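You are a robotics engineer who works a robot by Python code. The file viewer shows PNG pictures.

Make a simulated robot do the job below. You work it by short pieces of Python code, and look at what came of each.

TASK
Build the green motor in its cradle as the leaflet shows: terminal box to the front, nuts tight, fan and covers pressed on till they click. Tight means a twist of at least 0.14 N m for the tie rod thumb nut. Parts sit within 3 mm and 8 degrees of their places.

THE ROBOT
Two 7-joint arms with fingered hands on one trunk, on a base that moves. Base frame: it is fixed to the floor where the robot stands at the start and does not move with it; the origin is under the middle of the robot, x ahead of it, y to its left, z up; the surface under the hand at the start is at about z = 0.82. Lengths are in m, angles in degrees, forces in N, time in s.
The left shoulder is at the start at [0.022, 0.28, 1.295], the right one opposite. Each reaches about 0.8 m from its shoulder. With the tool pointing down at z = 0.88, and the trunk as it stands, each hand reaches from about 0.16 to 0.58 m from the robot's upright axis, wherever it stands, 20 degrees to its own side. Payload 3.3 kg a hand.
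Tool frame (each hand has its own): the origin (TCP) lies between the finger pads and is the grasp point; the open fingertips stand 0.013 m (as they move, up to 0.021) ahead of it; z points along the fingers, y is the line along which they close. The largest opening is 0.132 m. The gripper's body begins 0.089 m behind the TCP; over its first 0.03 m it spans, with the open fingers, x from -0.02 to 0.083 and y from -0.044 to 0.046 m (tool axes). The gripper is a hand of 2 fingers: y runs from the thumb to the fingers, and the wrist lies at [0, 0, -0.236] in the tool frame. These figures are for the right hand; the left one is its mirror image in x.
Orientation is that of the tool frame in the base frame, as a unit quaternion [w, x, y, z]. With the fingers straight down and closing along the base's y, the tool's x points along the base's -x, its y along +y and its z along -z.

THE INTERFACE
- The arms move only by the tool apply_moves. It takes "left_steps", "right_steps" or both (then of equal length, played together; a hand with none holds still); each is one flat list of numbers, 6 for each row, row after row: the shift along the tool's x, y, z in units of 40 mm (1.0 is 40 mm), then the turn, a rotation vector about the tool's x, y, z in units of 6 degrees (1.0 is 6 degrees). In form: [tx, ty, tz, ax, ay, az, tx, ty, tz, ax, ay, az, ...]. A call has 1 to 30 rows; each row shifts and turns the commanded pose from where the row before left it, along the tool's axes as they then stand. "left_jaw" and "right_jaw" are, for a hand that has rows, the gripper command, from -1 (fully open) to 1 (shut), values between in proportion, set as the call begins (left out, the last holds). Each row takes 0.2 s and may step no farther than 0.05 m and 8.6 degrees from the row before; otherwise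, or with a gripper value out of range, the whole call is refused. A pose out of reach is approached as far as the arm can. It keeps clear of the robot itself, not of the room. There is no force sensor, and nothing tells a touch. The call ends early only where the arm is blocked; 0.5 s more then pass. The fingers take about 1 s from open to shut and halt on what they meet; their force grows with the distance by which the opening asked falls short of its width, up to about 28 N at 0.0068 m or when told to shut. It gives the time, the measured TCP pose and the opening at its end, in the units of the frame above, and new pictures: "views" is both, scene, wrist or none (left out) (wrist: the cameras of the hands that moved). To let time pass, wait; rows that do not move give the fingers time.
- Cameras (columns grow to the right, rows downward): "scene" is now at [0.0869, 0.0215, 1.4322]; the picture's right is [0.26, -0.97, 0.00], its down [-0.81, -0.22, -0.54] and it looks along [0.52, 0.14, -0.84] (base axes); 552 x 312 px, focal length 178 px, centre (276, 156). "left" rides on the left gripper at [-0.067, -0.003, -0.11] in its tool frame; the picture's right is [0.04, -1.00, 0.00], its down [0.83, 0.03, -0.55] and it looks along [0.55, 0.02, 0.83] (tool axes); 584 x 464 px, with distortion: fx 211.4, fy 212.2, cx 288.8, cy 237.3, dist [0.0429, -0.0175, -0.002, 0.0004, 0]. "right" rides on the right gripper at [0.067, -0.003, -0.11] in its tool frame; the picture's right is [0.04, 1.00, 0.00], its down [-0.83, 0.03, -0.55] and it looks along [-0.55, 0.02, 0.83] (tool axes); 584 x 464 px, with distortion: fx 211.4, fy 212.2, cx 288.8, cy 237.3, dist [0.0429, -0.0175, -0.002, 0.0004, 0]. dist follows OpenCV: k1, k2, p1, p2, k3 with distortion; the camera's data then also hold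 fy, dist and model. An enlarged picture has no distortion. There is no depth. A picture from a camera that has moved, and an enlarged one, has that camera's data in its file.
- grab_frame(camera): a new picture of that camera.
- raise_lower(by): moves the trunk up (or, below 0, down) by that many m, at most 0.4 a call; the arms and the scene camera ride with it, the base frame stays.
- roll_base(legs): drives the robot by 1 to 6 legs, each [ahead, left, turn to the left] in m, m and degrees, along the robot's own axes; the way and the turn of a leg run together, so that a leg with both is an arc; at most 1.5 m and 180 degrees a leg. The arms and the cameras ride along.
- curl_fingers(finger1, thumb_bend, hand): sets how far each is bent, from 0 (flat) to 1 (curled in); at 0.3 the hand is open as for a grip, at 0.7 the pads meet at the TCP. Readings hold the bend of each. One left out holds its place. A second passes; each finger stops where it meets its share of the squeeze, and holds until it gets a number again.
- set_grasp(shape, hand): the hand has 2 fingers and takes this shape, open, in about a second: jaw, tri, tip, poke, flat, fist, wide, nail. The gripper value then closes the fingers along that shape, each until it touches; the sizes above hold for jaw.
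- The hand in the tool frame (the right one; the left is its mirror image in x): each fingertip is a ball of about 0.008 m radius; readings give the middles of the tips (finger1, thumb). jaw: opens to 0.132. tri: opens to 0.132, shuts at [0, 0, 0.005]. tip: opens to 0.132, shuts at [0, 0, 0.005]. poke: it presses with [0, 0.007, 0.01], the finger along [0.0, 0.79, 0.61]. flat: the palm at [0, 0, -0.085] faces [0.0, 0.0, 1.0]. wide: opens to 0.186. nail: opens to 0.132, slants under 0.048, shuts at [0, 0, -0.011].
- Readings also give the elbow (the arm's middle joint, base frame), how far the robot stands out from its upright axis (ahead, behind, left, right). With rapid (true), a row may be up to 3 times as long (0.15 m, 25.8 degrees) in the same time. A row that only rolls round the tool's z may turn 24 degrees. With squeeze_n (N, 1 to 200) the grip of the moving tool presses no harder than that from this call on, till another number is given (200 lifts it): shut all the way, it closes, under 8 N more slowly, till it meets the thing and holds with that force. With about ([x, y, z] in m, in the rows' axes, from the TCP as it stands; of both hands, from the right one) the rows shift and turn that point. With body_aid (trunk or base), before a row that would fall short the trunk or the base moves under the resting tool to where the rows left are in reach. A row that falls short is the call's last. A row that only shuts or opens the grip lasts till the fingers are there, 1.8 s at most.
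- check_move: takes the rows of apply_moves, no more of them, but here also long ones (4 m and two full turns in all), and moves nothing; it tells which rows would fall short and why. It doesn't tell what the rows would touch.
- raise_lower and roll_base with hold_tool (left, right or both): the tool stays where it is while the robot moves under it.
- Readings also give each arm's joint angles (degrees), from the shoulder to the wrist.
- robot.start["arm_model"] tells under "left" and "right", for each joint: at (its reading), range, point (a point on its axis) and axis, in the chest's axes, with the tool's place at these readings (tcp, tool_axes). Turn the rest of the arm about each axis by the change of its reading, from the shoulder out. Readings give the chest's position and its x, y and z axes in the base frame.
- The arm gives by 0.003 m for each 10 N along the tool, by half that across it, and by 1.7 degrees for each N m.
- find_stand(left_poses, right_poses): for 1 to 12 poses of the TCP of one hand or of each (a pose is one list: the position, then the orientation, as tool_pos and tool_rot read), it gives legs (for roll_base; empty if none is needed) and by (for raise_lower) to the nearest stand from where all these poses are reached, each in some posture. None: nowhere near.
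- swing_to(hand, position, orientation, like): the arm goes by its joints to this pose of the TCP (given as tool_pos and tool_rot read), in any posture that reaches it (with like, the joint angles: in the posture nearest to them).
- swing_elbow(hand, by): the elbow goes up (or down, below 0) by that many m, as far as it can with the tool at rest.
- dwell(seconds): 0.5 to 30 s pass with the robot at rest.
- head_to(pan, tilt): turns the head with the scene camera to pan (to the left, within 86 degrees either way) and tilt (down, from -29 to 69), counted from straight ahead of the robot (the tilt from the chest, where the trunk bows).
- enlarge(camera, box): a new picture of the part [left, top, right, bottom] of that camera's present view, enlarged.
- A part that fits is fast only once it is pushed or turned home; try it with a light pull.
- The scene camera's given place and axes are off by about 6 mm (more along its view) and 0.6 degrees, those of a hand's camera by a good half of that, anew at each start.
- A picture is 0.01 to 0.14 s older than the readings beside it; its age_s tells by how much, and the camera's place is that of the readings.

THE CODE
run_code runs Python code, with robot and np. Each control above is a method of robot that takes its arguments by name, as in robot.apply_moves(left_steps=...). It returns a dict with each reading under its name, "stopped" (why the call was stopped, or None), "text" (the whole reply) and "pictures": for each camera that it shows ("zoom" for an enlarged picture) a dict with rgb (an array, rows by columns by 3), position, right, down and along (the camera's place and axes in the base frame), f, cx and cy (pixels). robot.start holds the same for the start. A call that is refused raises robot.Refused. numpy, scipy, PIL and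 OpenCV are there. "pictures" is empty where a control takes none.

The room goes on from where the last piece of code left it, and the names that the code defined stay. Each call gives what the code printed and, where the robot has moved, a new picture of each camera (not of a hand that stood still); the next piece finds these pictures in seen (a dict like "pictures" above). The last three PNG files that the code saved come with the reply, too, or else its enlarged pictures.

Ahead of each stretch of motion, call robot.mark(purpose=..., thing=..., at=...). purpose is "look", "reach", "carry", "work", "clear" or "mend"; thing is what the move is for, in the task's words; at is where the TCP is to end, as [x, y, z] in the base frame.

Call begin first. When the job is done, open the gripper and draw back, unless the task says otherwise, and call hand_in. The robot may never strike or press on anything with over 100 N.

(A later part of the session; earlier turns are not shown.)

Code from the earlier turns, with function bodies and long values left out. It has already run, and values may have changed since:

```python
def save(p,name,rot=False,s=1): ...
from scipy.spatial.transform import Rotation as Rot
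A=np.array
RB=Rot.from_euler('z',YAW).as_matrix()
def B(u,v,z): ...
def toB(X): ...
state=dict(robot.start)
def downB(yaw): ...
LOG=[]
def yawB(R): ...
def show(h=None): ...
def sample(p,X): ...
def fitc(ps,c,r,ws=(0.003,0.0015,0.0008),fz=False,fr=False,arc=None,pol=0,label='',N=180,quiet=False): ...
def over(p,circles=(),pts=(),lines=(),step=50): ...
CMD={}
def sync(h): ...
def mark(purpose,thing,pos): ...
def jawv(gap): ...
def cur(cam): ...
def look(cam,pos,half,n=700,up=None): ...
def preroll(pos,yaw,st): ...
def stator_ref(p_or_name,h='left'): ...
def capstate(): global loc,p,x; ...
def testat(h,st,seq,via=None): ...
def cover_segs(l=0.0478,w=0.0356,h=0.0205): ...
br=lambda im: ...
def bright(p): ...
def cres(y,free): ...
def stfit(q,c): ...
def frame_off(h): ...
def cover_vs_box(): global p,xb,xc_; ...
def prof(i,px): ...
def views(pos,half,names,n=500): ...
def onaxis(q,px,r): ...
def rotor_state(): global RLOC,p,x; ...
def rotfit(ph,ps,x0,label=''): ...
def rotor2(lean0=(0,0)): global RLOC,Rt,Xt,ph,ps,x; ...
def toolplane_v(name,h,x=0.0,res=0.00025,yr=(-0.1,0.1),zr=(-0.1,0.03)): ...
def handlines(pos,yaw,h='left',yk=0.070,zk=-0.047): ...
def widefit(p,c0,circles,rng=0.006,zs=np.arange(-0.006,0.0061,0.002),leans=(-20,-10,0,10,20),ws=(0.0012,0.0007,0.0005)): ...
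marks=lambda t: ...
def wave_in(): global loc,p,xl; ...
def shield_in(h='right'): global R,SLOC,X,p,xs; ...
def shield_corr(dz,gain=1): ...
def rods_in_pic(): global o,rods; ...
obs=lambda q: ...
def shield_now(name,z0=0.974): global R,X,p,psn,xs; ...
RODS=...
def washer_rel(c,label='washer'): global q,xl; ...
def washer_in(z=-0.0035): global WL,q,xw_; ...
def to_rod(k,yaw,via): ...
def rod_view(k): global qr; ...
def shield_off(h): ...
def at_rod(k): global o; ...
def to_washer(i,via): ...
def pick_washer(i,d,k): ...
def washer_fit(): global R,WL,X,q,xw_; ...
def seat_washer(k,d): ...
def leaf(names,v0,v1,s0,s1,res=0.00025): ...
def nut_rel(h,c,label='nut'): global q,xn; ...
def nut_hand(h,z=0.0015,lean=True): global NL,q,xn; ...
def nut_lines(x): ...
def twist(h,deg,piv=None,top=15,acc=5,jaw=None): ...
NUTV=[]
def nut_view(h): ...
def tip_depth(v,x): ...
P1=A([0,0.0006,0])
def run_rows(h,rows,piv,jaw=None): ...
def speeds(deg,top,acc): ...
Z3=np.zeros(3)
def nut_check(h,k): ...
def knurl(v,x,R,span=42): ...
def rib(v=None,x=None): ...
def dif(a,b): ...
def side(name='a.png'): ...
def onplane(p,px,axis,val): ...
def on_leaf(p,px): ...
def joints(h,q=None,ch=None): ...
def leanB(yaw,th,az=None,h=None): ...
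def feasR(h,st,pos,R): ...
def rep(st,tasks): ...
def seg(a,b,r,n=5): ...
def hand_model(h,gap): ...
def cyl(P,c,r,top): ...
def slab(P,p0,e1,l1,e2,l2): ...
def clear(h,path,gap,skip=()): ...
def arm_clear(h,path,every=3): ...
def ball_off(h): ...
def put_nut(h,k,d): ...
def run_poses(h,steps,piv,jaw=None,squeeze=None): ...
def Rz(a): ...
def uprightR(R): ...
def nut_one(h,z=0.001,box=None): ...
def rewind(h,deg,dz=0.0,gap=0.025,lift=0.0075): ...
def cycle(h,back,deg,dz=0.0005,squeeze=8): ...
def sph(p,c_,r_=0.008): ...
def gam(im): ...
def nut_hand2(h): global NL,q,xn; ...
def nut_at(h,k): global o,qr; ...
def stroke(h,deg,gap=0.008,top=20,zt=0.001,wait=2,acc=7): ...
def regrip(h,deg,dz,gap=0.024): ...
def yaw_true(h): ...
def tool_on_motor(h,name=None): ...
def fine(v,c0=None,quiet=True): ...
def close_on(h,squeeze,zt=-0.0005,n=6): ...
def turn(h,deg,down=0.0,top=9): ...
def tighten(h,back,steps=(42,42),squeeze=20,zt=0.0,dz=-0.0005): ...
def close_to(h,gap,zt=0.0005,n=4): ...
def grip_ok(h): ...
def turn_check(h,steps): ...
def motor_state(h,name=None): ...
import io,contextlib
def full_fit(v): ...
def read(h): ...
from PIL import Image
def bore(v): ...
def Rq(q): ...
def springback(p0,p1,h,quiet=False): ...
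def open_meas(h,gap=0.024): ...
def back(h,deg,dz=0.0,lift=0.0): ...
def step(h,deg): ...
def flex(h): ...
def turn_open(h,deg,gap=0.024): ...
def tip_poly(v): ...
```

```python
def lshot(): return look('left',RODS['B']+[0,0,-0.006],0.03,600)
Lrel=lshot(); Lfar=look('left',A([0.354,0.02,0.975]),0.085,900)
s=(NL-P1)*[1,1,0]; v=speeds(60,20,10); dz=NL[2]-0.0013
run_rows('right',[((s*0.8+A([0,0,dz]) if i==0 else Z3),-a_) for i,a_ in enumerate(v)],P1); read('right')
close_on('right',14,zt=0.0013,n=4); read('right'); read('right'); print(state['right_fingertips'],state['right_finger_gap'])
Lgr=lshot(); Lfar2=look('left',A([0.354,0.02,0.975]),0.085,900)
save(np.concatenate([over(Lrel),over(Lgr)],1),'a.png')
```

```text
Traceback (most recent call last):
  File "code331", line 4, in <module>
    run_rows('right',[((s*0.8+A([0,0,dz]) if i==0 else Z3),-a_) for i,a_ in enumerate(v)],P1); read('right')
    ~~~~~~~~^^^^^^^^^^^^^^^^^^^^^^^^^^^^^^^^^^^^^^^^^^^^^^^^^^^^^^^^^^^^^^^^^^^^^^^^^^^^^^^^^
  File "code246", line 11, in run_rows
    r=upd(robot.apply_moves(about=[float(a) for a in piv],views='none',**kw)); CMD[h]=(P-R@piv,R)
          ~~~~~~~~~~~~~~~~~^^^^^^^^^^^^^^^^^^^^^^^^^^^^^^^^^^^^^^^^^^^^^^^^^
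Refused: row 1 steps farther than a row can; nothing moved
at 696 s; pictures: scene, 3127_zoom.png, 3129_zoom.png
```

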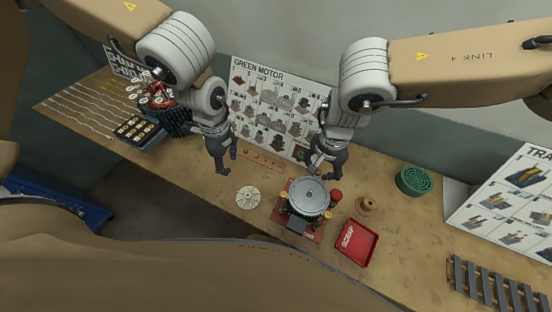

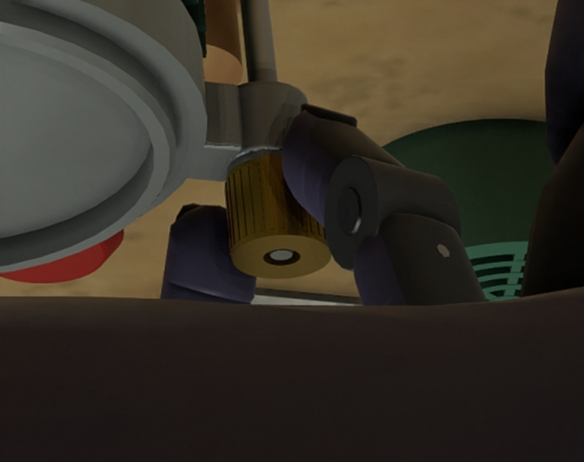

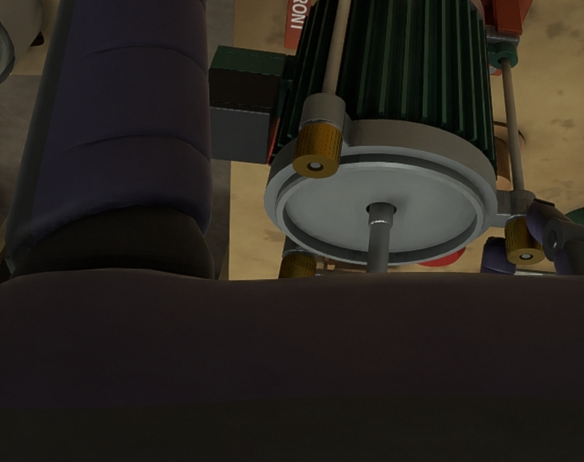

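```python
def back(h,deg,zt=0.0013,k=0.8,jaw=None):
    s=(NL-P1)*[k,k,0]+A([0,0,NL[2]-zt])
    return run_rows(h,[(s,-7)]+[(Z3,-a_) for a_ in speeds(deg-7,22,12)],P1,jaw=jaw)
back('right',60); read('right')
close_on('right',14,zt=0.0013,n=4); read('right'); read('right'); print(state['right_fingertips'],state['right_finger_gap'])
Lgr=lshot(); Lfar2=look('left',A([0.354,0.02,0.975]),0.085,900)
save(np.concatenate([np.concatenate([over(Lrel),over(Lgr)],1),np.concatenate([NUTV[-3]['rgb'],NUTV[-1]['rgb']],1)],0),'a.png')
```

```text
right err mm [-0.57 -0.93  0.07] deg [-0.33 -0.09  0.03]
right B [0.4598 0.0201 0.9874] yaw 46.03 lean [ 0.09 -0.33] gap 0.0264 q [ 112.   -8. -120.   93.  -56.   20.   66.] tips [-0.0003  0.0206  0.0055 -0.0007 -0.0207  0.0039] t 697.7
   in tool [0.3 0.7 2. ] depth 0.378  sink -3.7  below top 2.7  ribs tool 9.2 bench 8.4
right err mm [4.34 2.78 4.59] deg [ 0.09 -0.33 -0.49]
right B [0.4645 0.0238 0.9912] yaw 45.51 lean [0.33 0.09] gap 0.0066 q [ 112.   -8. -120.   93.  -56.   19.   66.] tips [-0.0002  0.0106  0.0041  0.     -0.009   0.004 ] t 699.4
   in tool [-5.   1.7  4.6] depth -0.784  sink 7.2  below top -0.5  ribs tool 6.8 bench 5.9
   in tool [ 3.3 -0.3  1.3] depth 2.151  sink 7.2  below top 2.8  ribs tool 5.1 bench 3.4
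[[-0.0002, 0.0106, 0.0041], [0.0, -0.009, 0.004]] 0.0066
at 702 s; pictures: scene, right, a.png
```

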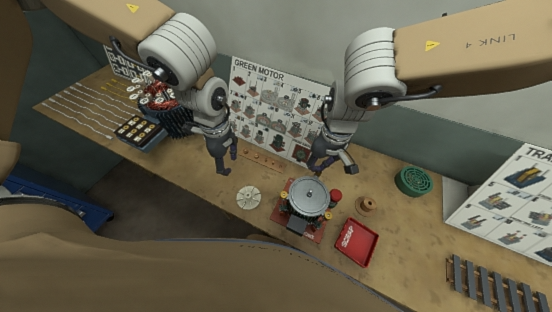

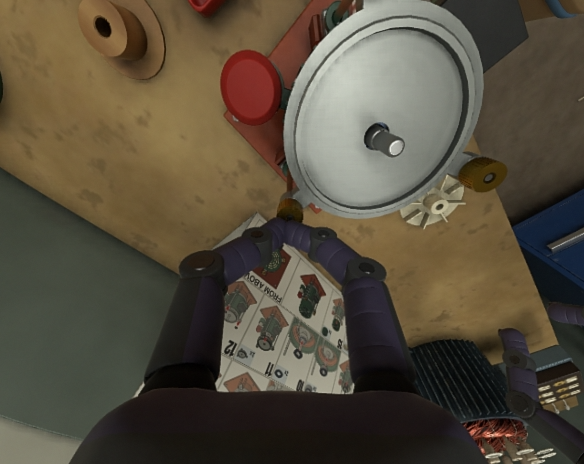

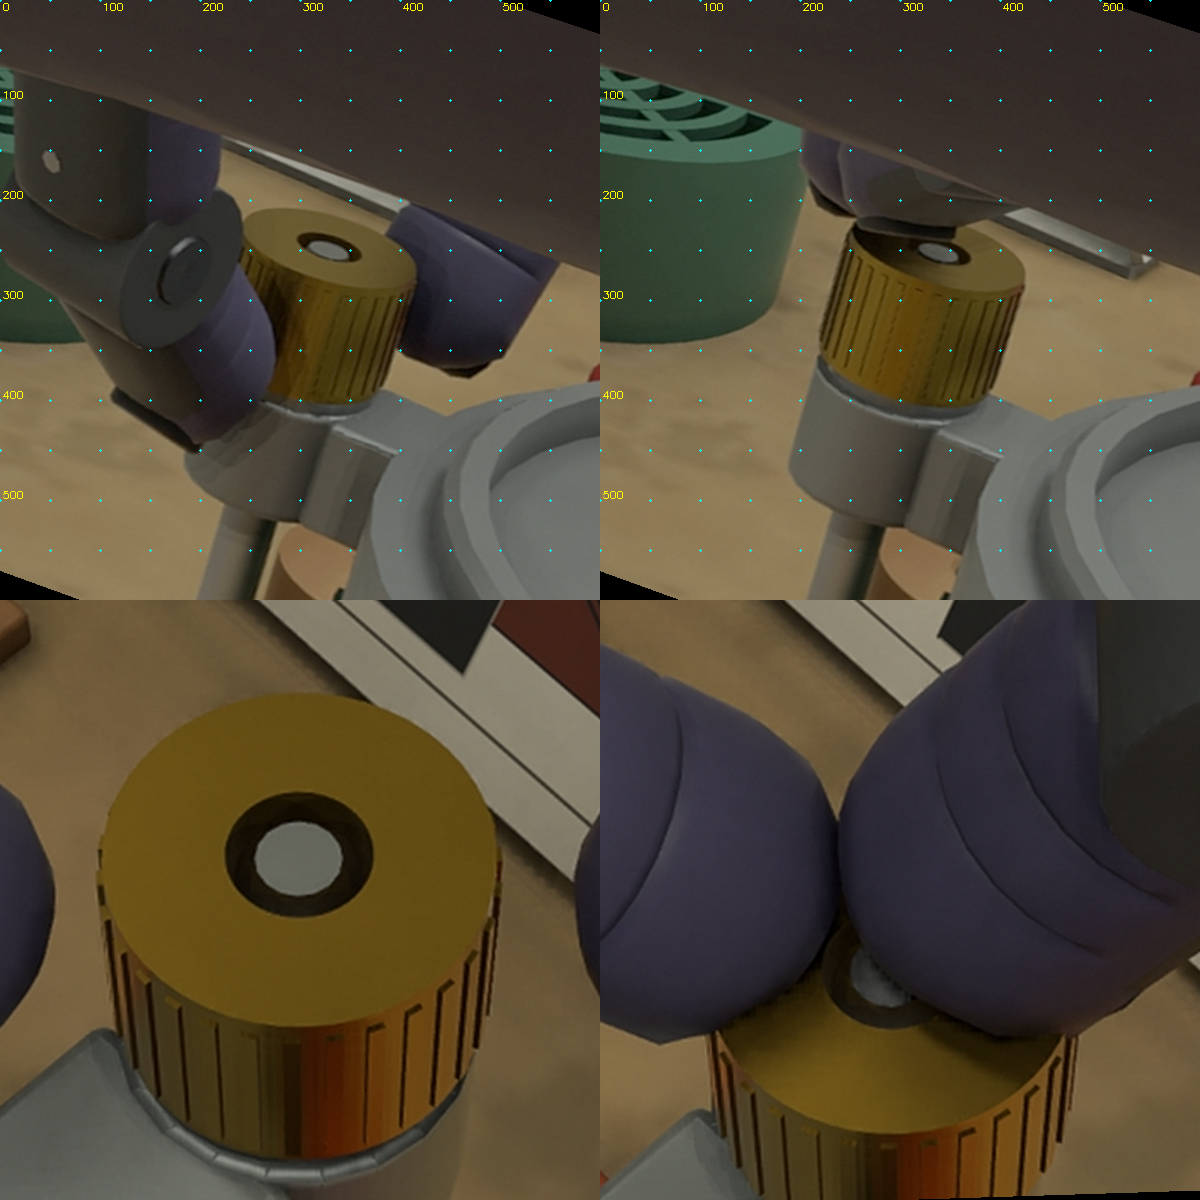

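```python
mark('mend','thumb nut',(0.4595,0.020,0.9865))
run_poses('right',[(CMD['right'][0]+CMD['right'][1]@P1,CMD['right'][1])]*2,P1,jaw=jawv(0.026),squeeze=200); read('right')
last=None
for h in ['left','right']:
    print(h); last=None
    for e in LOG:
        if h+'_fingertips' not in e: continue
        t=A(e[h+'_fingertips']); 
        if last is not None and np.allclose(t,last): continue
        last=t; tg=(t[0,1]-t[1,1])*1e3-16
        print('%6.1f %s read %5.1f tips %5.1f diff %5.1f z %.1f %.1f bend %s'%(e['t'],e[h+'_shape'],e[h+'_finger_gap']*1e3,tg,tg-e[h+'_finger_gap']*1e3,t[0,2]*1e3,t[1,2]*1e3,e[h+'_bend']))
```

```text
nd [0.66, 0.66]
 526.5 jaw read  24.3 tips  25.6 diff   1.3 z 4.8 4.7 bend [0.63, 0.62]
 532.3 jaw read  10.3 tips  10.3 diff   0.0 z 5.7 5.4 bend [0.67, 0.67]
 536.9 jaw read  26.4 tips  26.5 diff   0.1 z 4.8 4.7 bend [0.63, 0.62]
 541.2 jaw read   9.2 tips   8.2 diff  -1.0 z 5.1 3.7 bend [0.68, 0.67]
 548.0 jaw read  27.1 tips  27.7 diff   0.6 z 4.7 4.8 bend [0.62, 0.61]
right
   1.5 jaw read 132.1 tips 132.6 diff   0.5 z 5.0 5.0 bend [0.3, 0.3]
  10.4 jaw read 122.5 tips 122.9 diff   0.4 z 4.5 5.4 bend [0.33, 0.33]
  11.4 jaw read 122.6 tips 123.4 diff   0.8 z 5.4 5.4 bend [0.33, 0.33]
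  12.1 jaw read 111.8 tips 112.0 diff   0.2 z 4.6 4.0 bend [0.36, 0.35]
  13.6 jaw read  40.8 tips  41.4 diff   0.6 z 5.3 5.7 bend [0.64, 0.52]
  16.6 jaw read 124.2 tips 124.8 diff   0.6 z 5.1 4.6 bend [0.32, 0.33]
  17.8 jaw read 124.3 tips 125.4 diff   1.1 z 5.3 4.6 bend [0.32, 0.33]
  18.7 jaw read 123.2 tips 124.1 diff   0.9 z 5.5 5.5 bend [0.33, 0.33]
  20.2 jaw read 102.4 tips 103.2 diff   0.8 z 5.0 4.5 bend [0.39, 0.39]
  30.7 jaw read 127.4 tips 129.4 diff   2.0 z 5.3 5.3 bend [0.31, 0.31]
  33.1 jaw read 127.5 tips 128.1 diff   0.6 z 3.9 5.3 bend [0.31, 0.31]
  39.7 jaw read  49.2 tips  51.7 diff   2.5 z 5.7 4.6 bend [0.55, 0.55]
 125.5 jaw read 126.0 tips 126.9 diff   0.9 z 5.5 4.3 bend [0.32, 0.32]
 138.0 jaw read  98.0 tips  99.3 diff   1.3 z 5.4 5.2 bend [0.4, 0.42]
 144.1 jaw read  97.2 tips  99.0 diff   1.8 z 5.6 5.2 bend [0.41, 0.42]
 155.6 jaw read 117.8 tips 117.9 diff   0.1 z 4.8 4.7 bend [0.34, 0.34]
 160.3 jaw read  53.9 tips  54.0 diff   0.1 z 4.7 4.6 bend [0.55, 0.52]
 161.8 jaw read  25.2 tips  25.0 diff  -0.2 z 4.2 4.0 bend [0.64, 0.61]
 167.8 jaw read  52.6 tips  51.3 diff  -1.3 z 5.3 4.8 bend [0.54, 0.54]
 175.4 jaw read  36.3 tips  35.7 diff  -0.6 z 4.6 4.1 bend [0.59, 0.59]
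 178.5 jaw read  36.3 tips  35.3 diff  -1.0 z 4.6 3.5 bend [0.59, 0.59]
 179.8 jaw read  35.2 tips  33.9 diff  -1.3 z 3.8 3.9 bend [0.6, 0.6]
 181.2 jaw read  34.7 tips  32.6 diff  -2.1 z 4.8 3.9 bend [0.6, 0.6]
 186.5 jaw read  57.2 tips  57.3 diff   0.1 z 5.3 3.3 bend [0.52, 0.53]
 210.4 jaw read  53.9 tips  53.8 diff  -0.1 z 4.9 4.3 bend [0.54, 0.54]
 213.3 jaw read  43.0 tips  41.6 diff  -1.4 z 5.3 4.7 bend [0.57, 0.57]
 222.3 jaw read  42.8 tips  40.8 diff  -2.0 z 5.3 3.8 bend [0.58, 0.57]
 224.7 jaw read  43.6 tips  40.8 diff  -2.8 z 4.2 3.8 bend [0.58, 0.57]
 225.6 jaw read  43.3 tips  41.4 diff  -1.9 z 4.9 3.8 bend [0.57, 0.57]
 226.6 jaw read  62.4 tips  62.7 diff   0.3 z 4.5 4.2 bend [0.51, 0.51]
 231.4 jaw read  22.8 tips  22.2 diff  -0.6 z 5.0 4.0 bend [0.63, 0.63]
 233.3 jaw read   8.8 tips   5.9 diff  -2.9 z 3.4 3.5 bend [0.69, 0.67]
 235.1 jaw read   8.6 tips   6.6 diff  -2.0 z 5.5 3.5 bend [0.69, 0.67]
 239.2 jaw read   8.6 tips   6.1 diff  -2.5 z 4.0 3.5 bend [0.69, 0.67]
 244.5 jaw read   7.9 tips   4.9 diff  -3.0 z 3.6 3.5 bend [0.69, 0.67]
 245.5 jaw read  38.4 tips  37.6 diff  -0.8 z 5.9 3.8 bend [0.59, 0.58]
 287.6 jaw read 131.9 tips 131.7 diff  -0.2 z 5.0 4.3 bend [0.3, 0.3]
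 289.3 jaw read 105.7 tips 106.6 diff   0.9 z 4.6 4.5 bend [0.39, 0.37]
 290.4 jaw read 102.9 tips 105.1 diff   2.2 z 5.0 5.0 bend [0.39, 0.39]
 299.3 jaw read  97.0 tips 102.8 diff   5.8 z 5.1 3.7 bend [0.39, 0.41]
 300.4 jaw read 124.0 tips 126.9 diff   2.9 z 5.4 4.7 bend [0.32, 0.33]
 304.9 jaw read 124.0 tips 124.8 diff   0.8 z 4.7 4.1 bend [0.33, 0.33]
 309.2 jaw read  33.4 tips  33.5 diff   0.1 z 5.7 4.7 bend [0.6, 0.6]
 352.5 jaw read  34.9 tips  35.3 diff   0.4 z 5.3 4.7 bend [0.59, 0.6]
 354.0 jaw read  14.1 tips  13.2 diff  -0.9 z 5.0 4.4 bend [0.66, 0.67]
 355.2 jaw read  15.8 tips  11.4 diff  -4.4 z 3.6 3.0 bend [0.67, 0.67]
 360.3 jaw read  15.7 tips  10.6 diff  -5.1 z 4.6 3.0 bend [0.67, 0.67]
 369.5 jaw read  15.6 tips  10.0 diff  -5.6 z 2.4 3.9 bend [0.67, 0.67]
 374.2 jaw read  25.8 tips  26.4 diff   0.6 z 4.4 4.2 bend [0.62, 0.62]
 379.5 jaw read  14.1 tips   9.4 diff  -4.7 z 3.9 2.7 bend [0.67, 0.66]
 384.2 jaw read  25.7 tips  26.7 diff   1.0 z 4.6 5.2 bend [0.62, 0.63]
 389.3 jaw read  11.0 tips   6.1 diff  -4.9 z 4.3 2.9 bend [0.69, 0.67]
 393.9 jaw read  25.3 tips  26.5 diff   1.2 z 4.6 5.2 bend [0.62, 0.63]
 399.1 jaw read  14.8 tips  10.8 diff  -4.0 z 3.9 3.2 bend [0.67, 0.66]
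 403.6 jaw read  24.4 tips  27.2 diff   2.8 z 5.2 5.7 bend [0.62, 0.63]
 407.2 jaw read  11.2 tips   4.4 diff  -6.8 z 4.2 3.3 bend [0.69, 0.67]
 420.1 jaw read  26.8 tips  25.0 diff  -1.8 z 5.8 4.0 bend [0.62, 0.62]
 433.5 jaw read   2.7 tips   9.5 diff   6.8 z 7.0 5.7 bend [0.66, 0.69]
 435.6 jaw read   8.1 tips   4.3 diff  -3.8 z 4.1 2.7 bend [0.7, 0.68]
 445.3 jaw read  24.7 tips  24.4 diff  -0.3 z 4.6 4.2 bend [0.62, 0.62]
 449.0 jaw read   3.9 tips   4.0 diff   0.1 z 5.1 3.8 bend [0.69, 0.69]
 455.9 jaw read   0.9 tips -13.9 diff -14.8 z 3.6 -3.4 bend [0.71, 0.78]
 458.1 jaw read  26.9 tips  27.3 diff   0.4 z 4.5 5.0 bend [0.62, 0.62]
 464.4 jaw read   9.2 tips  -1.2 diff -10.4 z 2.7 1.5 bend [0.71, 0.69]
 466.4 jaw read  32.6 tips  32.4 diff  -0.2 z 5.5 5.7 bend [0.6, 0.6]
 553.0 jaw read  27.3 tips  27.9 diff   0.6 z 5.0 5.4 bend [0.62, 0.62]
 556.6 jaw read  13.8 tips  13.2 diff  -0.6 z 5.0 3.9 bend [0.67, 0.66]
 558.1 jaw read  13.4 tips  13.1 diff  -0.3 z 5.0 5.7 bend [0.66, 0.66]
 561.5 jaw read  13.4 tips  13.7 diff   0.3 z 5.0 4.1 bend [0.66, 0.66]
 568.2 jaw read  24.8 tips  23.1 diff  -1.7 z 4.8 4.8 bend [0.62, 0.62]
 573.1 jaw read  11.9 tips  12.0 diff   0.1 z 4.7 5.6 bend [0.67, 0.66]
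 577.4 jaw read  25.1 tips  26.8 diff   1.7 z 4.9 3.9 bend [0.62, 0.62]
 581.8 jaw read  10.8 tips  13.5 diff   2.7 z 5.2 5.1 bend [0.66, 0.67]
 586.6 jaw read  25.0 tips  24.7 diff  -0.3 z 4.5 5.1 bend [0.62, 0.62]
 591.0 jaw read  12.9 tips   9.2 diff  -3.7 z 4.8 2.9 bend [0.67, 0.66]
 595.4 jaw read  23.9 tips  24.0 diff   0.1 z 5.1 4.8 bend [0.62, 0.63]
 600.3 jaw read  10.2 tips   5.6 diff  -4.6 z 4.8 3.3 bend [0.68, 0.67]
 604.6 jaw read  26.2 tips  23.7 diff  -2.5 z 6.0 5.3 bend [0.63, 0.62]
 609.5 jaw read  13.3 tips   3.9 diff  -9.4 z 3.1 2.6 bend [0.7, 0.67]
 612.6 jaw read  24.4 tips  22.5 diff  -1.9 z 4.5 5.2 bend [0.63, 0.63]
 615.3 jaw read  11.6 tips   5.0 diff  -6.6 z 2.5 2.4 bend [0.69, 0.67]
 620.4 jaw read  24.3 tips  24.1 diff  -0.2 z 6.0 4.3 bend [0.63, 0.62]
 624.3 jaw read  12.9 tips   8.0 diff  -4.9 z 3.4 3.2 bend [0.68, 0.66]
 630.5 jaw read  24.3 tips  25.5 diff   1.2 z 5.6 5.6 bend [0.63, 0.62]
 634.2 jaw read   6.9 tips   4.6 diff  -2.3 z 4.3 4.7 bend [0.68, 0.69]
 636.3 jaw read   7.0 tips   6.2 diff  -0.8 z 5.4 4.7 bend [0.68, 0.69]
 638.3 jaw read   6.9 tips   4.5 diff  -2.4 z 5.6 4.7 bend [0.68, 0.69]
 640.9 jaw read  26.1 tips  24.2 diff  -1.9 z 4.8 5.1 bend [0.63, 0.62]
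 643.0 jaw read   0.9 tips  -9.5 diff -10.4 z 5.3 -1.5 bend [0.69, 0.77]
 645.2 jaw read   0.9 tips -10.8 diff -11.7 z 5.0 -2.6 bend [0.68, 0.76]
 650.9 jaw read  24.2 tips  26.9 diff   2.7 z 6.2 5.2 bend [0.62, 0.63]
 653.5 jaw read  10.3 tips   6.1 diff  -4.2 z 3.3 4.5 bend [0.69, 0.68]
 658.3 jaw read  23.7 tips  24.2 diff   0.5 z 5.2 5.4 bend [0.63, 0.63]
 660.5 jaw read  14.1 tips  13.0 diff  -1.1 z 5.8 4.4 bend [0.66, 0.66]
 662.8 jaw read  12.8 tips  13.6 diff   0.8 z 5.8 5.1 bend [0.66, 0.67]
 667.1 jaw read  14.6 tips  10.9 diff  -3.7 z 4.5 4.1 bend [0.67, 0.66]
 671.1 jaw read  23.4 tips  23.8 diff   0.4 z 5.9 5.4 bend [0.63, 0.63]
 673.6 jaw read  13.4 tips  15.0 diff   1.6 z 5.9 5.2 bend [0.65, 0.66]
 675.1 jaw read  14.1 tips  15.4 diff   1.3 z 5.0 5.1 bend [0.66, 0.66]
 676.8 jaw read  12.5 tips   8.7 diff  -3.8 z 3.9 3.1 bend [0.68, 0.67]
 679.2 jaw read  12.6 tips   9.9 diff  -2.7 z 4.8 4.4 bend [0.67, 0.66]
 685.9 jaw read  23.8 tips  24.5 diff   0.7 z 5.3 5.0 bend [0.63, 0.63]
 688.3 jaw read  12.3 tips  16.3 diff   4.0 z 5.7 4.8 bend [0.65, 0.66]
 696.4 jaw read  25.9 tips  25.3 diff  -0.6 z 5.5 3.9 bend [0.63, 0.62]
 699.4 jaw read   6.6 tips   3.6 diff  -3.0 z 4.1 4.0 bend [0.7, 0.69]
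 702.9 jaw read  25.2 tips  25.6 diff   0.4 z 5.6 4.7 bend [0.62, 0.62]
at 703 s; pictures: scene, right, 3143_zoom.png
```

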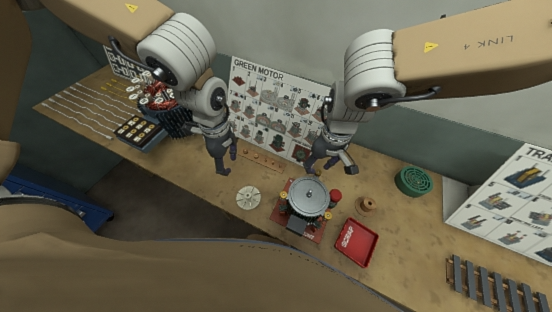

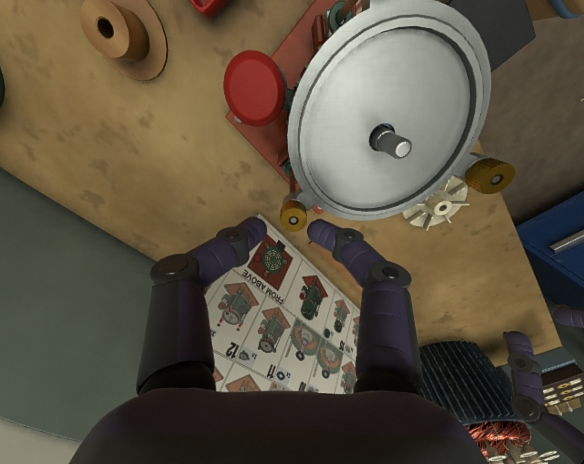

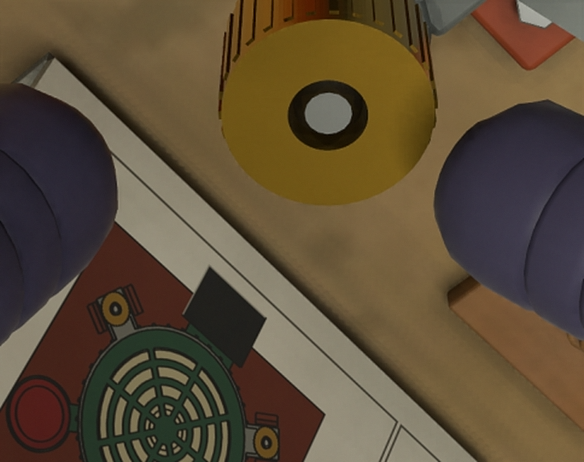

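```python
print(toB(CMD['right'][0]),yawB(CMD['right'][1])); show('right')
for e in LOG[-4:]: print(e['t'],e['stopped'],toB(e['right_tool_pos']),e['chest position'],e['robot x, y, heading'],e['trunk travel left (down, up)'])
n=motor_state('right')
d=nut_rel('right',RODS['B'])
for e in LOG:
    pass
h='left'; last=None
for e in LOG:
    if h+'_fingertips' not in e: continue
    t=A(e[h+'_fingertips'])
    if last is not None and np.allclose(t,last): continue
    last=t; tg=(t[0,1]-t[1,1])*1e3-16
    if tg<45: print('%6.1f %s read %5.1f tips %5.1f z %.1f %.1f'%(e['t'],e[h+'_shape'],e[h+'_finger_gap']*1e3,tg,t[0,2]*1e3,t[1,2]*1e3))
```

```text
[0.4602 0.021  0.9866] 46.00000000000002
right B [0.4653 0.0198 0.9996] yaw 45.77 lean [0.74 0.32] gap 0.0252 q [ 113.   -7. -119.   94.  -56.   20.   66.] tips [-0.0004  0.0207  0.0056  0.0005 -0.0209  0.0047] t 702.9
696.4 None [0.4595 0.0199 0.9849] [0.1108, 0.0232, 1.2939] [0.1077, 0.0189, 26.4] [-0.577, 0.184]
697.7 None [0.4598 0.0201 0.9874] [0.1108, 0.0229, 1.2955] [0.1077, 0.0189, 26.4] [-0.577, 0.184]
699.4 None [0.4645 0.0238 0.9912] [0.1133, 0.0252, 1.297] [0.1077, 0.019, 26.4] [-0.577, 0.184]
702.9 None [0.4653 0.0198 0.9996] [0.1106, 0.023, 1.2957] [0.1077, 0.0188, 26.4] [-0.578, 0.183]
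locate r58 feat 1680 pts 569 nz(B mm) [ 0.62 -0.02 -0.27] [ 0.03  0.01 -0.08] sd [0.12 0.09 0.08 0.01 0.02 0.01]
nut L c [0.3523 0.0791 0.9858] lean,yaw [-0.  0. -0.] med 0.02 inl 0.99 n 224
nut B c [0.4585 0.0198 0.9854] lean,yaw [ 0.  0. -0.] med 0.02 inl 0.99 n 236
shield c [0.3878 0.0188 0.9718] lean,yaw [ 0.11 -0.13 -0.  ] med 0.05 inl 0.99 n 261
{'L': array([-0.4,  0.7, -0.2]), 'B': array([-0.6, -1.1, -0.5])} shield [-1.7 -0.  -0.1]
nut c [0.4577 0.0196 0.9861] lean,yaw [0. 0. 0.] med 0.02 inl 0.97 n 240
   nut top - TCP [-0.0064 -0.0001 -0.0131] tool [0.0047 0.0046 0.013 ] tips [[-0.0004, 0.0207, 0.0056], [0.0005, -0.0209, 0.0047]]
  47.6 nail read  45.2 tips  42.2 z -11.4 -9.3
  49.1 nail read  40.5 tips  41.5 z -11.0 -11.8
  51.8 nail read   0.9 tips  -2.6 z -12.5 -12.1
  53.1 nail read  38.9 tips  39.8 z -9.8 -10.9
  55.4 nail read  23.4 tips  26.7 z -11.7 -11.2
  56.5 nail read  22.7 tips  24.2 z -9.9 -10.6
  64.0 nail read  41.6 tips  42.1 z -10.5 -11.2
  76.4 nail read  27.7 tips  27.5 z -12.5 -11.5
  77.6 nail read  26.5 tips  28.7 z -10.9 -11.5
  82.5 nail read  25.5 tips  26.6 z -10.9 -12.1
  85.0 nail read  41.6 tips  43.0 z -10.5 -10.9
 192.4 wide read  33.7 tips  28.3 z 4.0 4.0
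 199.7 wide read  32.5 tips  27.6 z 4.7 4.0
 202.1 wide read  32.7 tips  28.1 z 4.7 2.2
 250.6 nail read  42.5 tips  44.8 z -10.9 -11.8
 257.2 nail read  26.0 tips  25.7 z -11.9 -11.9
 258.2 nail read  25.2 tips  26.2 z -11.9 -10.7
 264.0 nail read  22.6 tips  24.7 z -9.8 -11.9
 268.8 nail read  40.3 tips  42.3 z -10.5 -10.6
 275.5 nail read  23.9 tips  24.9 z -10.5 -10.7
 276.5 nail read  23.5 tips  25.2 z -10.1 -10.7
 280.1 nail read  23.5 tips  25.8 z -12.5 -11.3
 281.4 nail read  23.7 tips  25.4 z -10.8 -11.3
 282.7 nail read  23.4 tips  25.3 z -11.1 -11.2
 284.3 nail read  35.5 tips  39.3 z -10.8 -11.3
 309.2 nail read  26.6 tips  28.1 z -11.2 -11.0
 311.8 nail read   9.4 tips  10.9 z -11.5 -11.8
 312.9 nail read   7.6 tips   9.9 z -10.7 -11.3
 316.3 nail read   7.1 tips   8.7 z -10.4 -11.2
 319.7 nail read  25.4 tips  27.2 z -10.9 -11.1
 326.2 nail read   7.9 tips   9.0 z -10.7 -11.4
 334.3 nail read  26.4 tips  27.3 z -11.0 -10.4
 339.9 nail read   8.8 tips   9.4 z -10.9 -11.6
 341.0 nail read   7.8 tips   8.4 z -10.9 -10.9
 346.4 nail read   8.2 tips   8.2 z -10.8 -10.9
 347.9 nail read  24.5 tips  27.2 z -11.5 -11.4
 479.1 jaw read  25.2 tips  24.9 z 5.3 5.6
 484.7 jaw read  14.0 tips  11.6 z 4.5 4.2
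 496.7 jaw read  13.4 tips  11.0 z 4.5 4.0
 508.4 jaw read  24.8 tips  24.9 z 5.1 5.0
 512.8 jaw read  13.5 tips  13.0 z 4.4 4.2
 517.0 jaw read  24.4 tips  24.5 z 5.6 4.9
 522.2 jaw read  13.6 tips  11.8 z 4.9 3.9
 526.5 jaw read  24.3 tips  25.6 z 4.8 4.7
 532.3 jaw read  10.3 tips  10.3 z 5.7 5.4
 536.9 jaw read  26.4 tips  26.5 z 4.8 4.7
 541.2 jaw read   9.2 tips   8.2 z 5.1 3.7
 548.0 jaw read  27.1 tips  27.7 z 4.7 4.8
at 703 s; pictures: 3155_zoom.png, 3156_zoom.png, 3159_zoom.png
```

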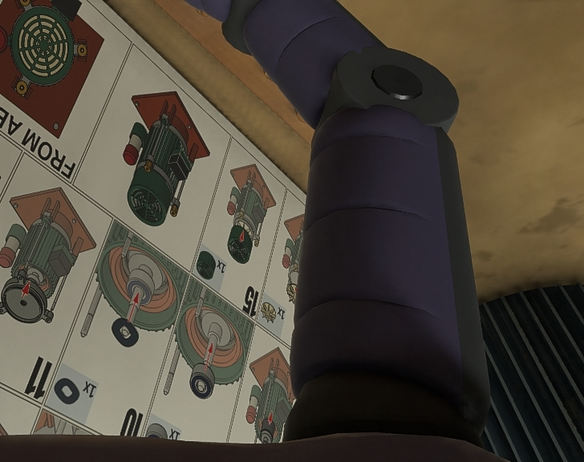

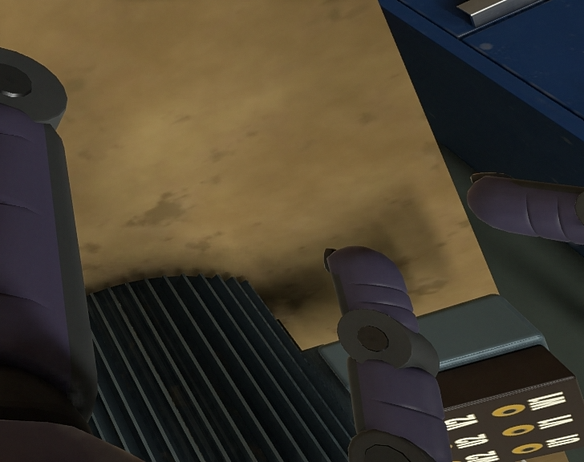

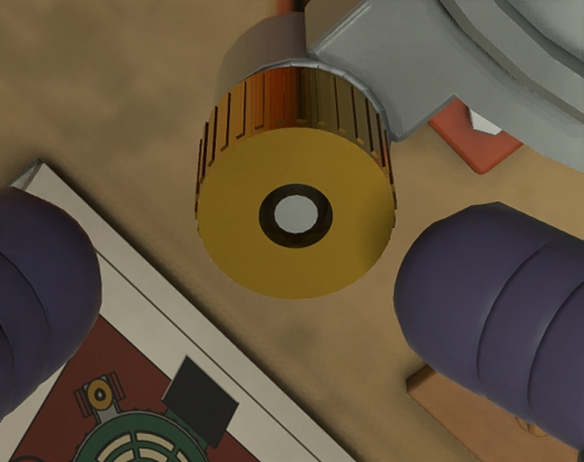

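```python
sync('right')
X,R=CMD['right']; Pn=X+B(*d)            # nut top, in the frame of the readings
Rn=downB(26); tgt=Pn-Rn@A([0,0.0004,-0.0010])
mark('mend','thumb nut',toB(tgt))
mid=tgt+[0,0,0.010]
sl=Rot.from_matrix([R,Rn]); from scipy.spatial.transform import Slerp; S=Slerp([0,1],sl)
steps=[(mid+(X-mid)*0.3,S(0.35).as_matrix()),(tgt+[0,0,0.007],S(0.72).as_matrix()),(tgt+[0,0,0.002],Rn),(tgt,Rn)]
run_poses('right',steps,Z3); read('right')
save(over(NUTV[-1]),'a.png')
```

```text
right err mm [-0.53  0.25 -0.33] deg [ 0.    0.   -0.19]
right B [0.4586 0.0196 0.9852] yaw 25.81 lean [0. 0.] gap 0.0249 q [ 109.   -6. -117.   93.  -60.   17.   84.] tips [-0.0004  0.0207  0.0056  0.0005 -0.0209  0.0047] t 703.9
   in tool [ 0.5  0.3 -1.2] depth 0.373  sink -3.8  below top 6.3  ribs tool 6.5 bench 9.5
at 704 s; pictures: scene, right, a.png
```

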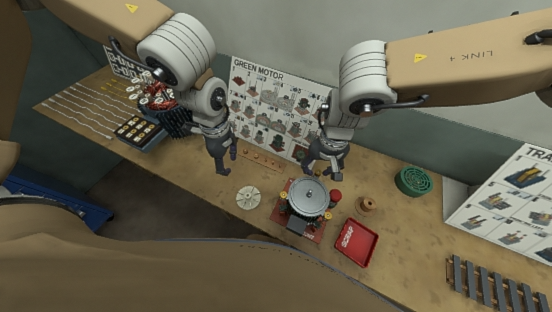

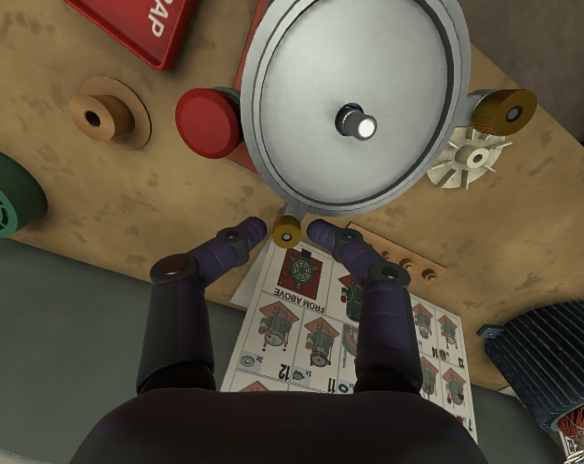

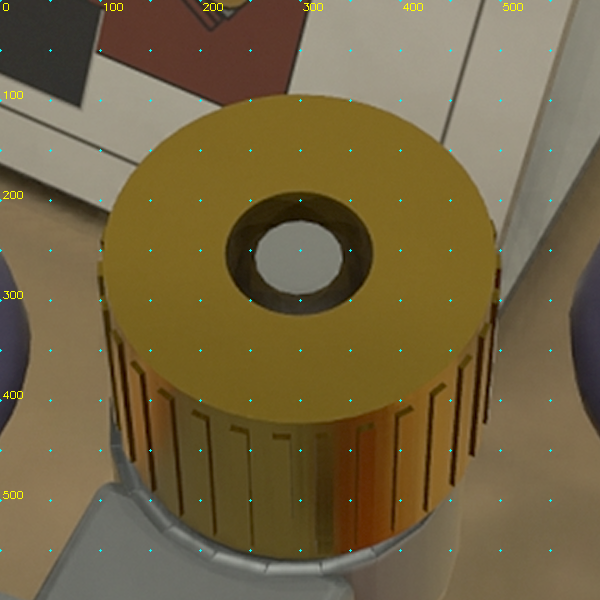

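```python
mark('work','thumb nut',toB(CMD['right'][0]))
La=lshot(); g0=cur('right')
close_to('right',0.011,zt=-0.0012,n=3); read('right'); read('right'); g1=cur('right'); springback(g0,g1,'right')
Lgr=lshot()
save(np.concatenate([np.concatenate([over(La),over(Lgr)],1),np.concatenate([NUTV[-2]['rgb'],NUTV[-1]['rgb']],1)],0),'a.png')
```

```text
right err mm [0.19 1.   2.89] deg [ 0.13 -0.1  -0.19]
right B [0.4591 0.02   0.9884] yaw 25.81 lean [0.1  0.12] gap 0.0149 q [ 110.   -6. -116.   93.  -60.   17.   84.] tips [ 0.      0.0109  0.0031  0.0004 -0.0123  0.0028] t 705.6
   in tool [1.2 0.6 3.2] depth 0.310  sink 5.4  below top -0.3  ribs tool 7.7 bench 10.9
   in tool [0.8 0.5 3.6] depth 0.299  sink 5.4  below top -0.7  ribs tool 7.7 bench 10.9
spring-back: shift mm [0.89 0.11 4.04] turn deg [ 0.012 -0.148 -0.063] n 151 res 0.08 -> twist 0.037 N m
at 706 s; pictures: scene, right, a.png
```

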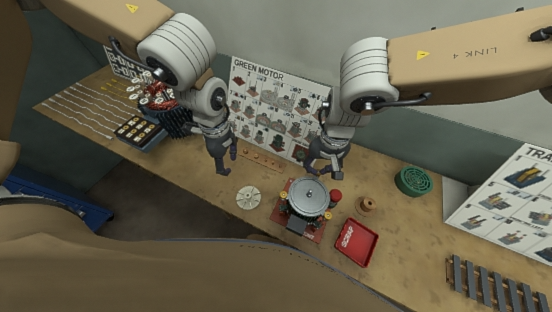

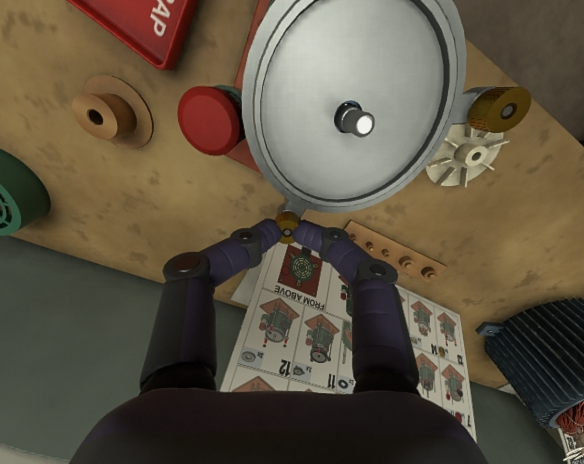

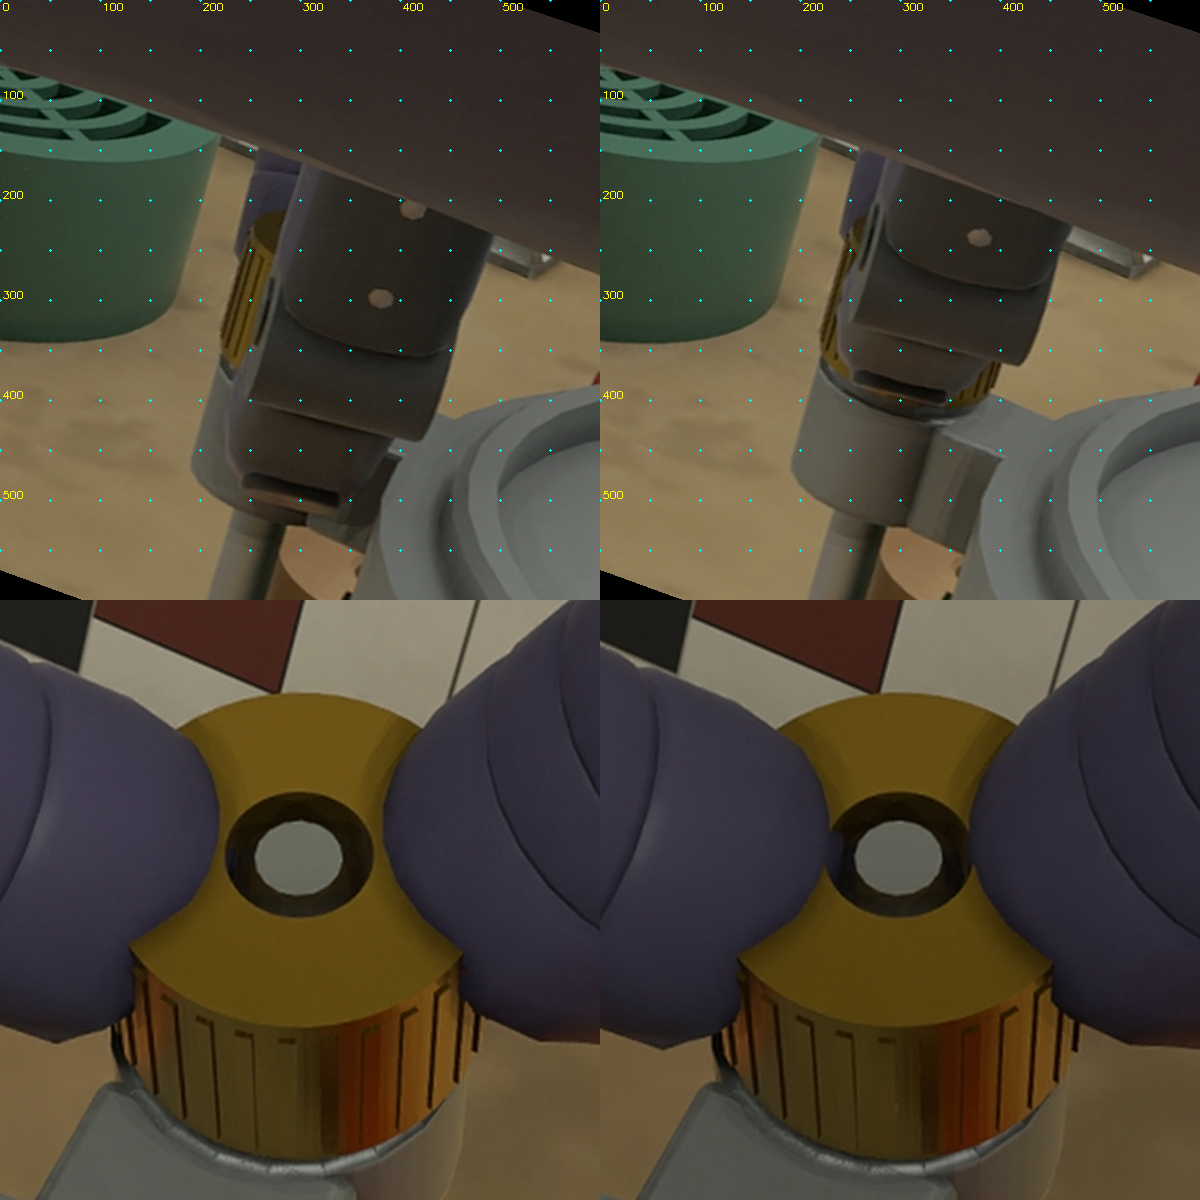

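```python
def step(h,deg):
    p0=read(h) if not NUTP else NUTP[-1]
    t=A(state[h+'_fingertips'])
    if t[0,1]-t[1,1]<0.019 or NL[2]>0.0055 or abs(NL[0])>0.003: print('GRIP NOT OK'); return None
    with contextlib.redirect_stdout(io.StringIO()): turn(h,deg,top=12)
    p1=read(h); NUTP.append(p1); s_=(p1-p0+1.5)%12-1.5; print('>>> turn %d: slip mod 12 %.1f (stuck would be %.1f) t %.1f z %.4f stopped %s'%(deg,s_,deg%12,state['t'],state[h+'_tool_pos'][2],state['stopped'])); return s_
NUTP=[]
for a_ in (7,20,27):
    if step('right',a_) is None: break
show('right')
save(np.concatenate([v['rgb'] for v in NUTV[-3:]],1),'a.png')
```

```text
in tool [0.8 0.5 3.6] depth 0.298  sink 5.4  below top -0.6  ribs tool 7.7 bench 10.9
   in tool [-0.5 -0.3  2.9] depth 0.306  sink 5.8  below top -0.2  ribs tool 3.3 bench 10.9
>>> turn 7: slip mod 12 7.6 (stuck would be 7.0) t 706.9 z 0.9882 stopped None
   in tool [ 1.8  1.5 -3.3] depth -0.319  sink 6.8  below top 6.9  ribs tool 11.9 bench 1.2
>>> turn 20: slip mod 12 8.7 (stuck would be 8.0) t 708.8 z 0.9862 stopped None
   in tool [-2.4  0.8  2.2] depth 0.294  sink 4.5  below top 1.5  ribs tool 2.2 bench 11.7
>>> turn 27: slip mod 12 2.3 (stuck would be 3.0) t 711.0 z 0.9880 stopped None
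right B [0.458  0.0198 0.988 ] yaw -28.23 lean [-0.06  0.15] gap 0.0126 q [ 104.   -4. -109.   92.  -70.   13.  135.] tips [ 0.0002  0.0121  0.0037  0.0001 -0.0129  0.0038] t 711.0
at 711 s; pictures: scene, right, a.png
```

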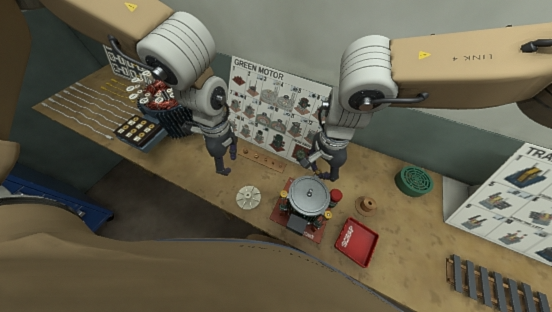

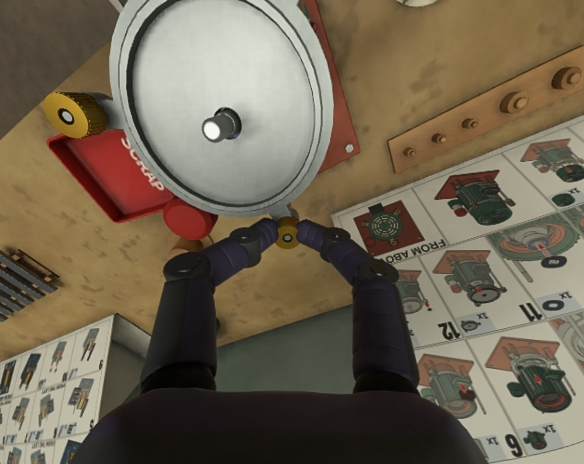

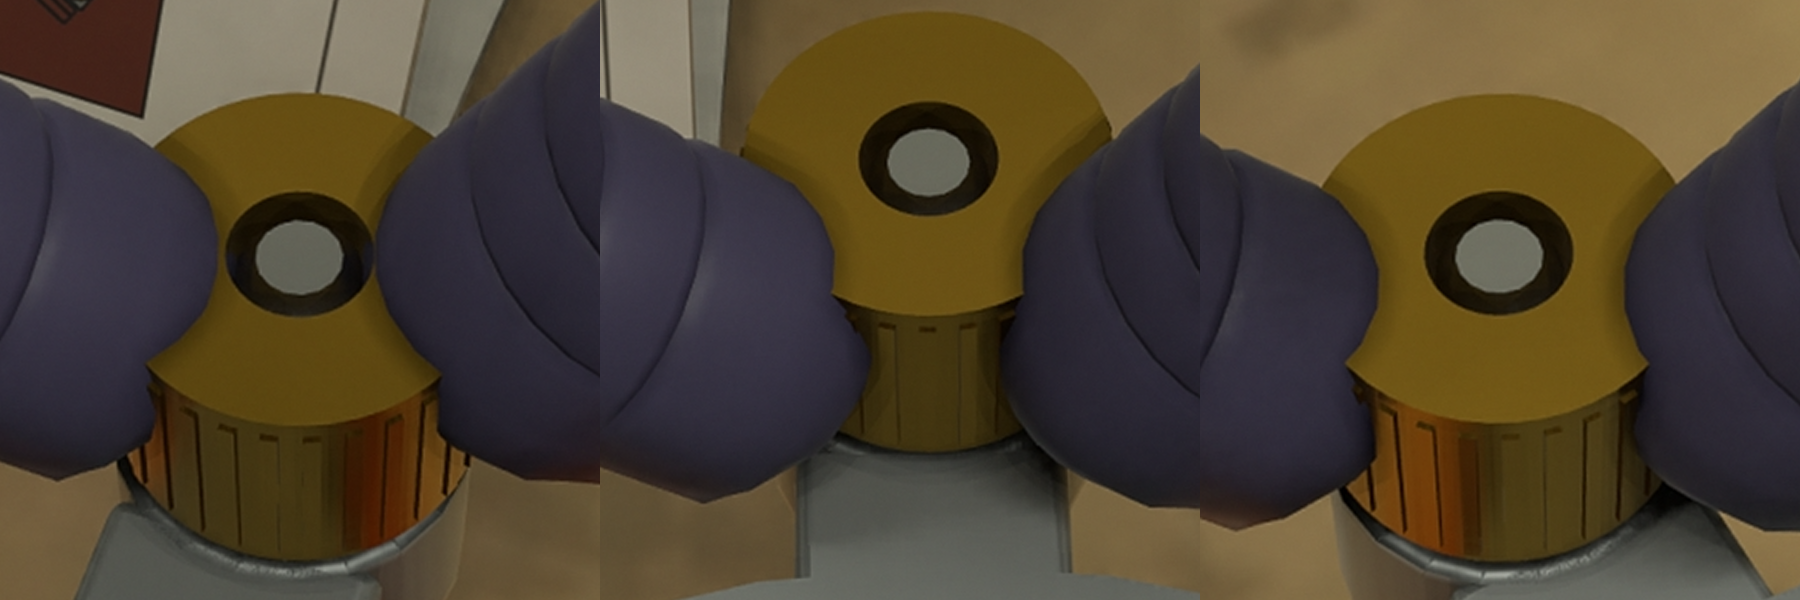

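```python
def full_fit(v):
    o_=toB(v['position']); al=toB(v['along']); dist=v['f']*0.014/300; c0=o_+al*dist+[0,0,0.004]
    with contextlib.redirect_stdout(io.StringIO()):
        dep_,lat,xb=fine(v,c0)
    return dep_,lat,xb
sel=[48,50,53,55,59,65,66,68,72,73,75,81,82,84,87,91,92,93,94,97,99,len(NUTV)-7,len(NUTV)-5,len(NUTV)-3,len(NUTV)-1]
for i in sel:
    d_,lat,xb=full_fit(NUTV[i]); e=toB(NUTV[i]['position'])-xb[:3]; print(i,'depth %.2f lat %.2f az %.0f'%(d_,lat,np.degrees(np.arctan2(e[1],e[0]))),np.round(xb[:3],4))
ims=[NUTV[i]['rgb'][380:600,80:520] for i in (81,82,93,94,75,73,92,91)]
save(np.concatenate([np.concatenate([np.array(Image.fromarray(gam(x) if False else x).resize((880,440),Image.BICUBIC)) for x in ims[2*k:2*k+2]],1) for k in range(4)],0),'a.png')
```

```text
48 depth 0.38 lat 0.01 az -140 [0.4594 0.0195 0.9863]
50 depth 0.40 lat 0.00 az 177 [0.4599 0.0204 0.9852]
53 depth 0.18 lat 0.01 az -170 [0.459  0.0199 0.9862]
55 depth 0.26 lat -0.02 az 148 [0.4588 0.0195 0.9867]
59 depth 0.36 lat 0.02 az -139 [0.4584 0.0208 0.9856]
65 depth 0.38 lat 0.01 az -158 [0.459  0.0212 0.9855]
66 depth 0.23 lat 0.02 az -158 [0.4579 0.0203 0.9852]
68 depth 0.07 lat -0.00 az 172 [0.4573 0.0205 0.9851]
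72 depth 0.07 lat -0.00 az 154 [0.459  0.021  0.9859]
73 depth 0.11 lat -0.01 az 154 [0.4576 0.0211 0.9862]
75 depth 0.39 lat -0.02 az 153 [0.4573 0.0209 0.985 ]
81 depth 0.39 lat 0.02 az -152 [0.4575 0.0212 0.9865]
82 depth 0.13 lat 0.01 az -152 [0.4581 0.0209 0.9856]
84 depth 0.14 lat 0.00 az 179 [0.46   0.0206 0.9855]
87 depth 0.14 lat -0.00 az 162 [0.4601 0.0203 0.9861]
91 depth 0.09 lat -0.00 az 155 [0.4578 0.0206 0.9851]
92 depth 0.38 lat -0.01 az 154 [0.4593 0.0206 0.9867]
93 depth 0.37 lat 0.02 az -155 [0.4577 0.021  0.9858]
94 depth 0.30 lat 0.02 az -156 [0.4577 0.0205 0.9861]
97 depth 0.31 lat 0.00 az -175 [0.4588 0.0196 0.9849]
99 depth 0.38 lat -0.00 az 168 [0.4597 0.0215 0.9871]
104 depth 0.37 lat 0.02 az -153 [0.457  0.019  0.9874]
106 depth 0.30 lat 0.03 az -153 [0.4586 0.0204 0.9856]
108 depth 0.31 lat 0.02 az -160 [0.4579 0.0212 0.9847]
110 depth 0.29 lat -0.02 az 154 [0.4583 0.0189 0.9854]
at 711 s; pictures: a.png
```

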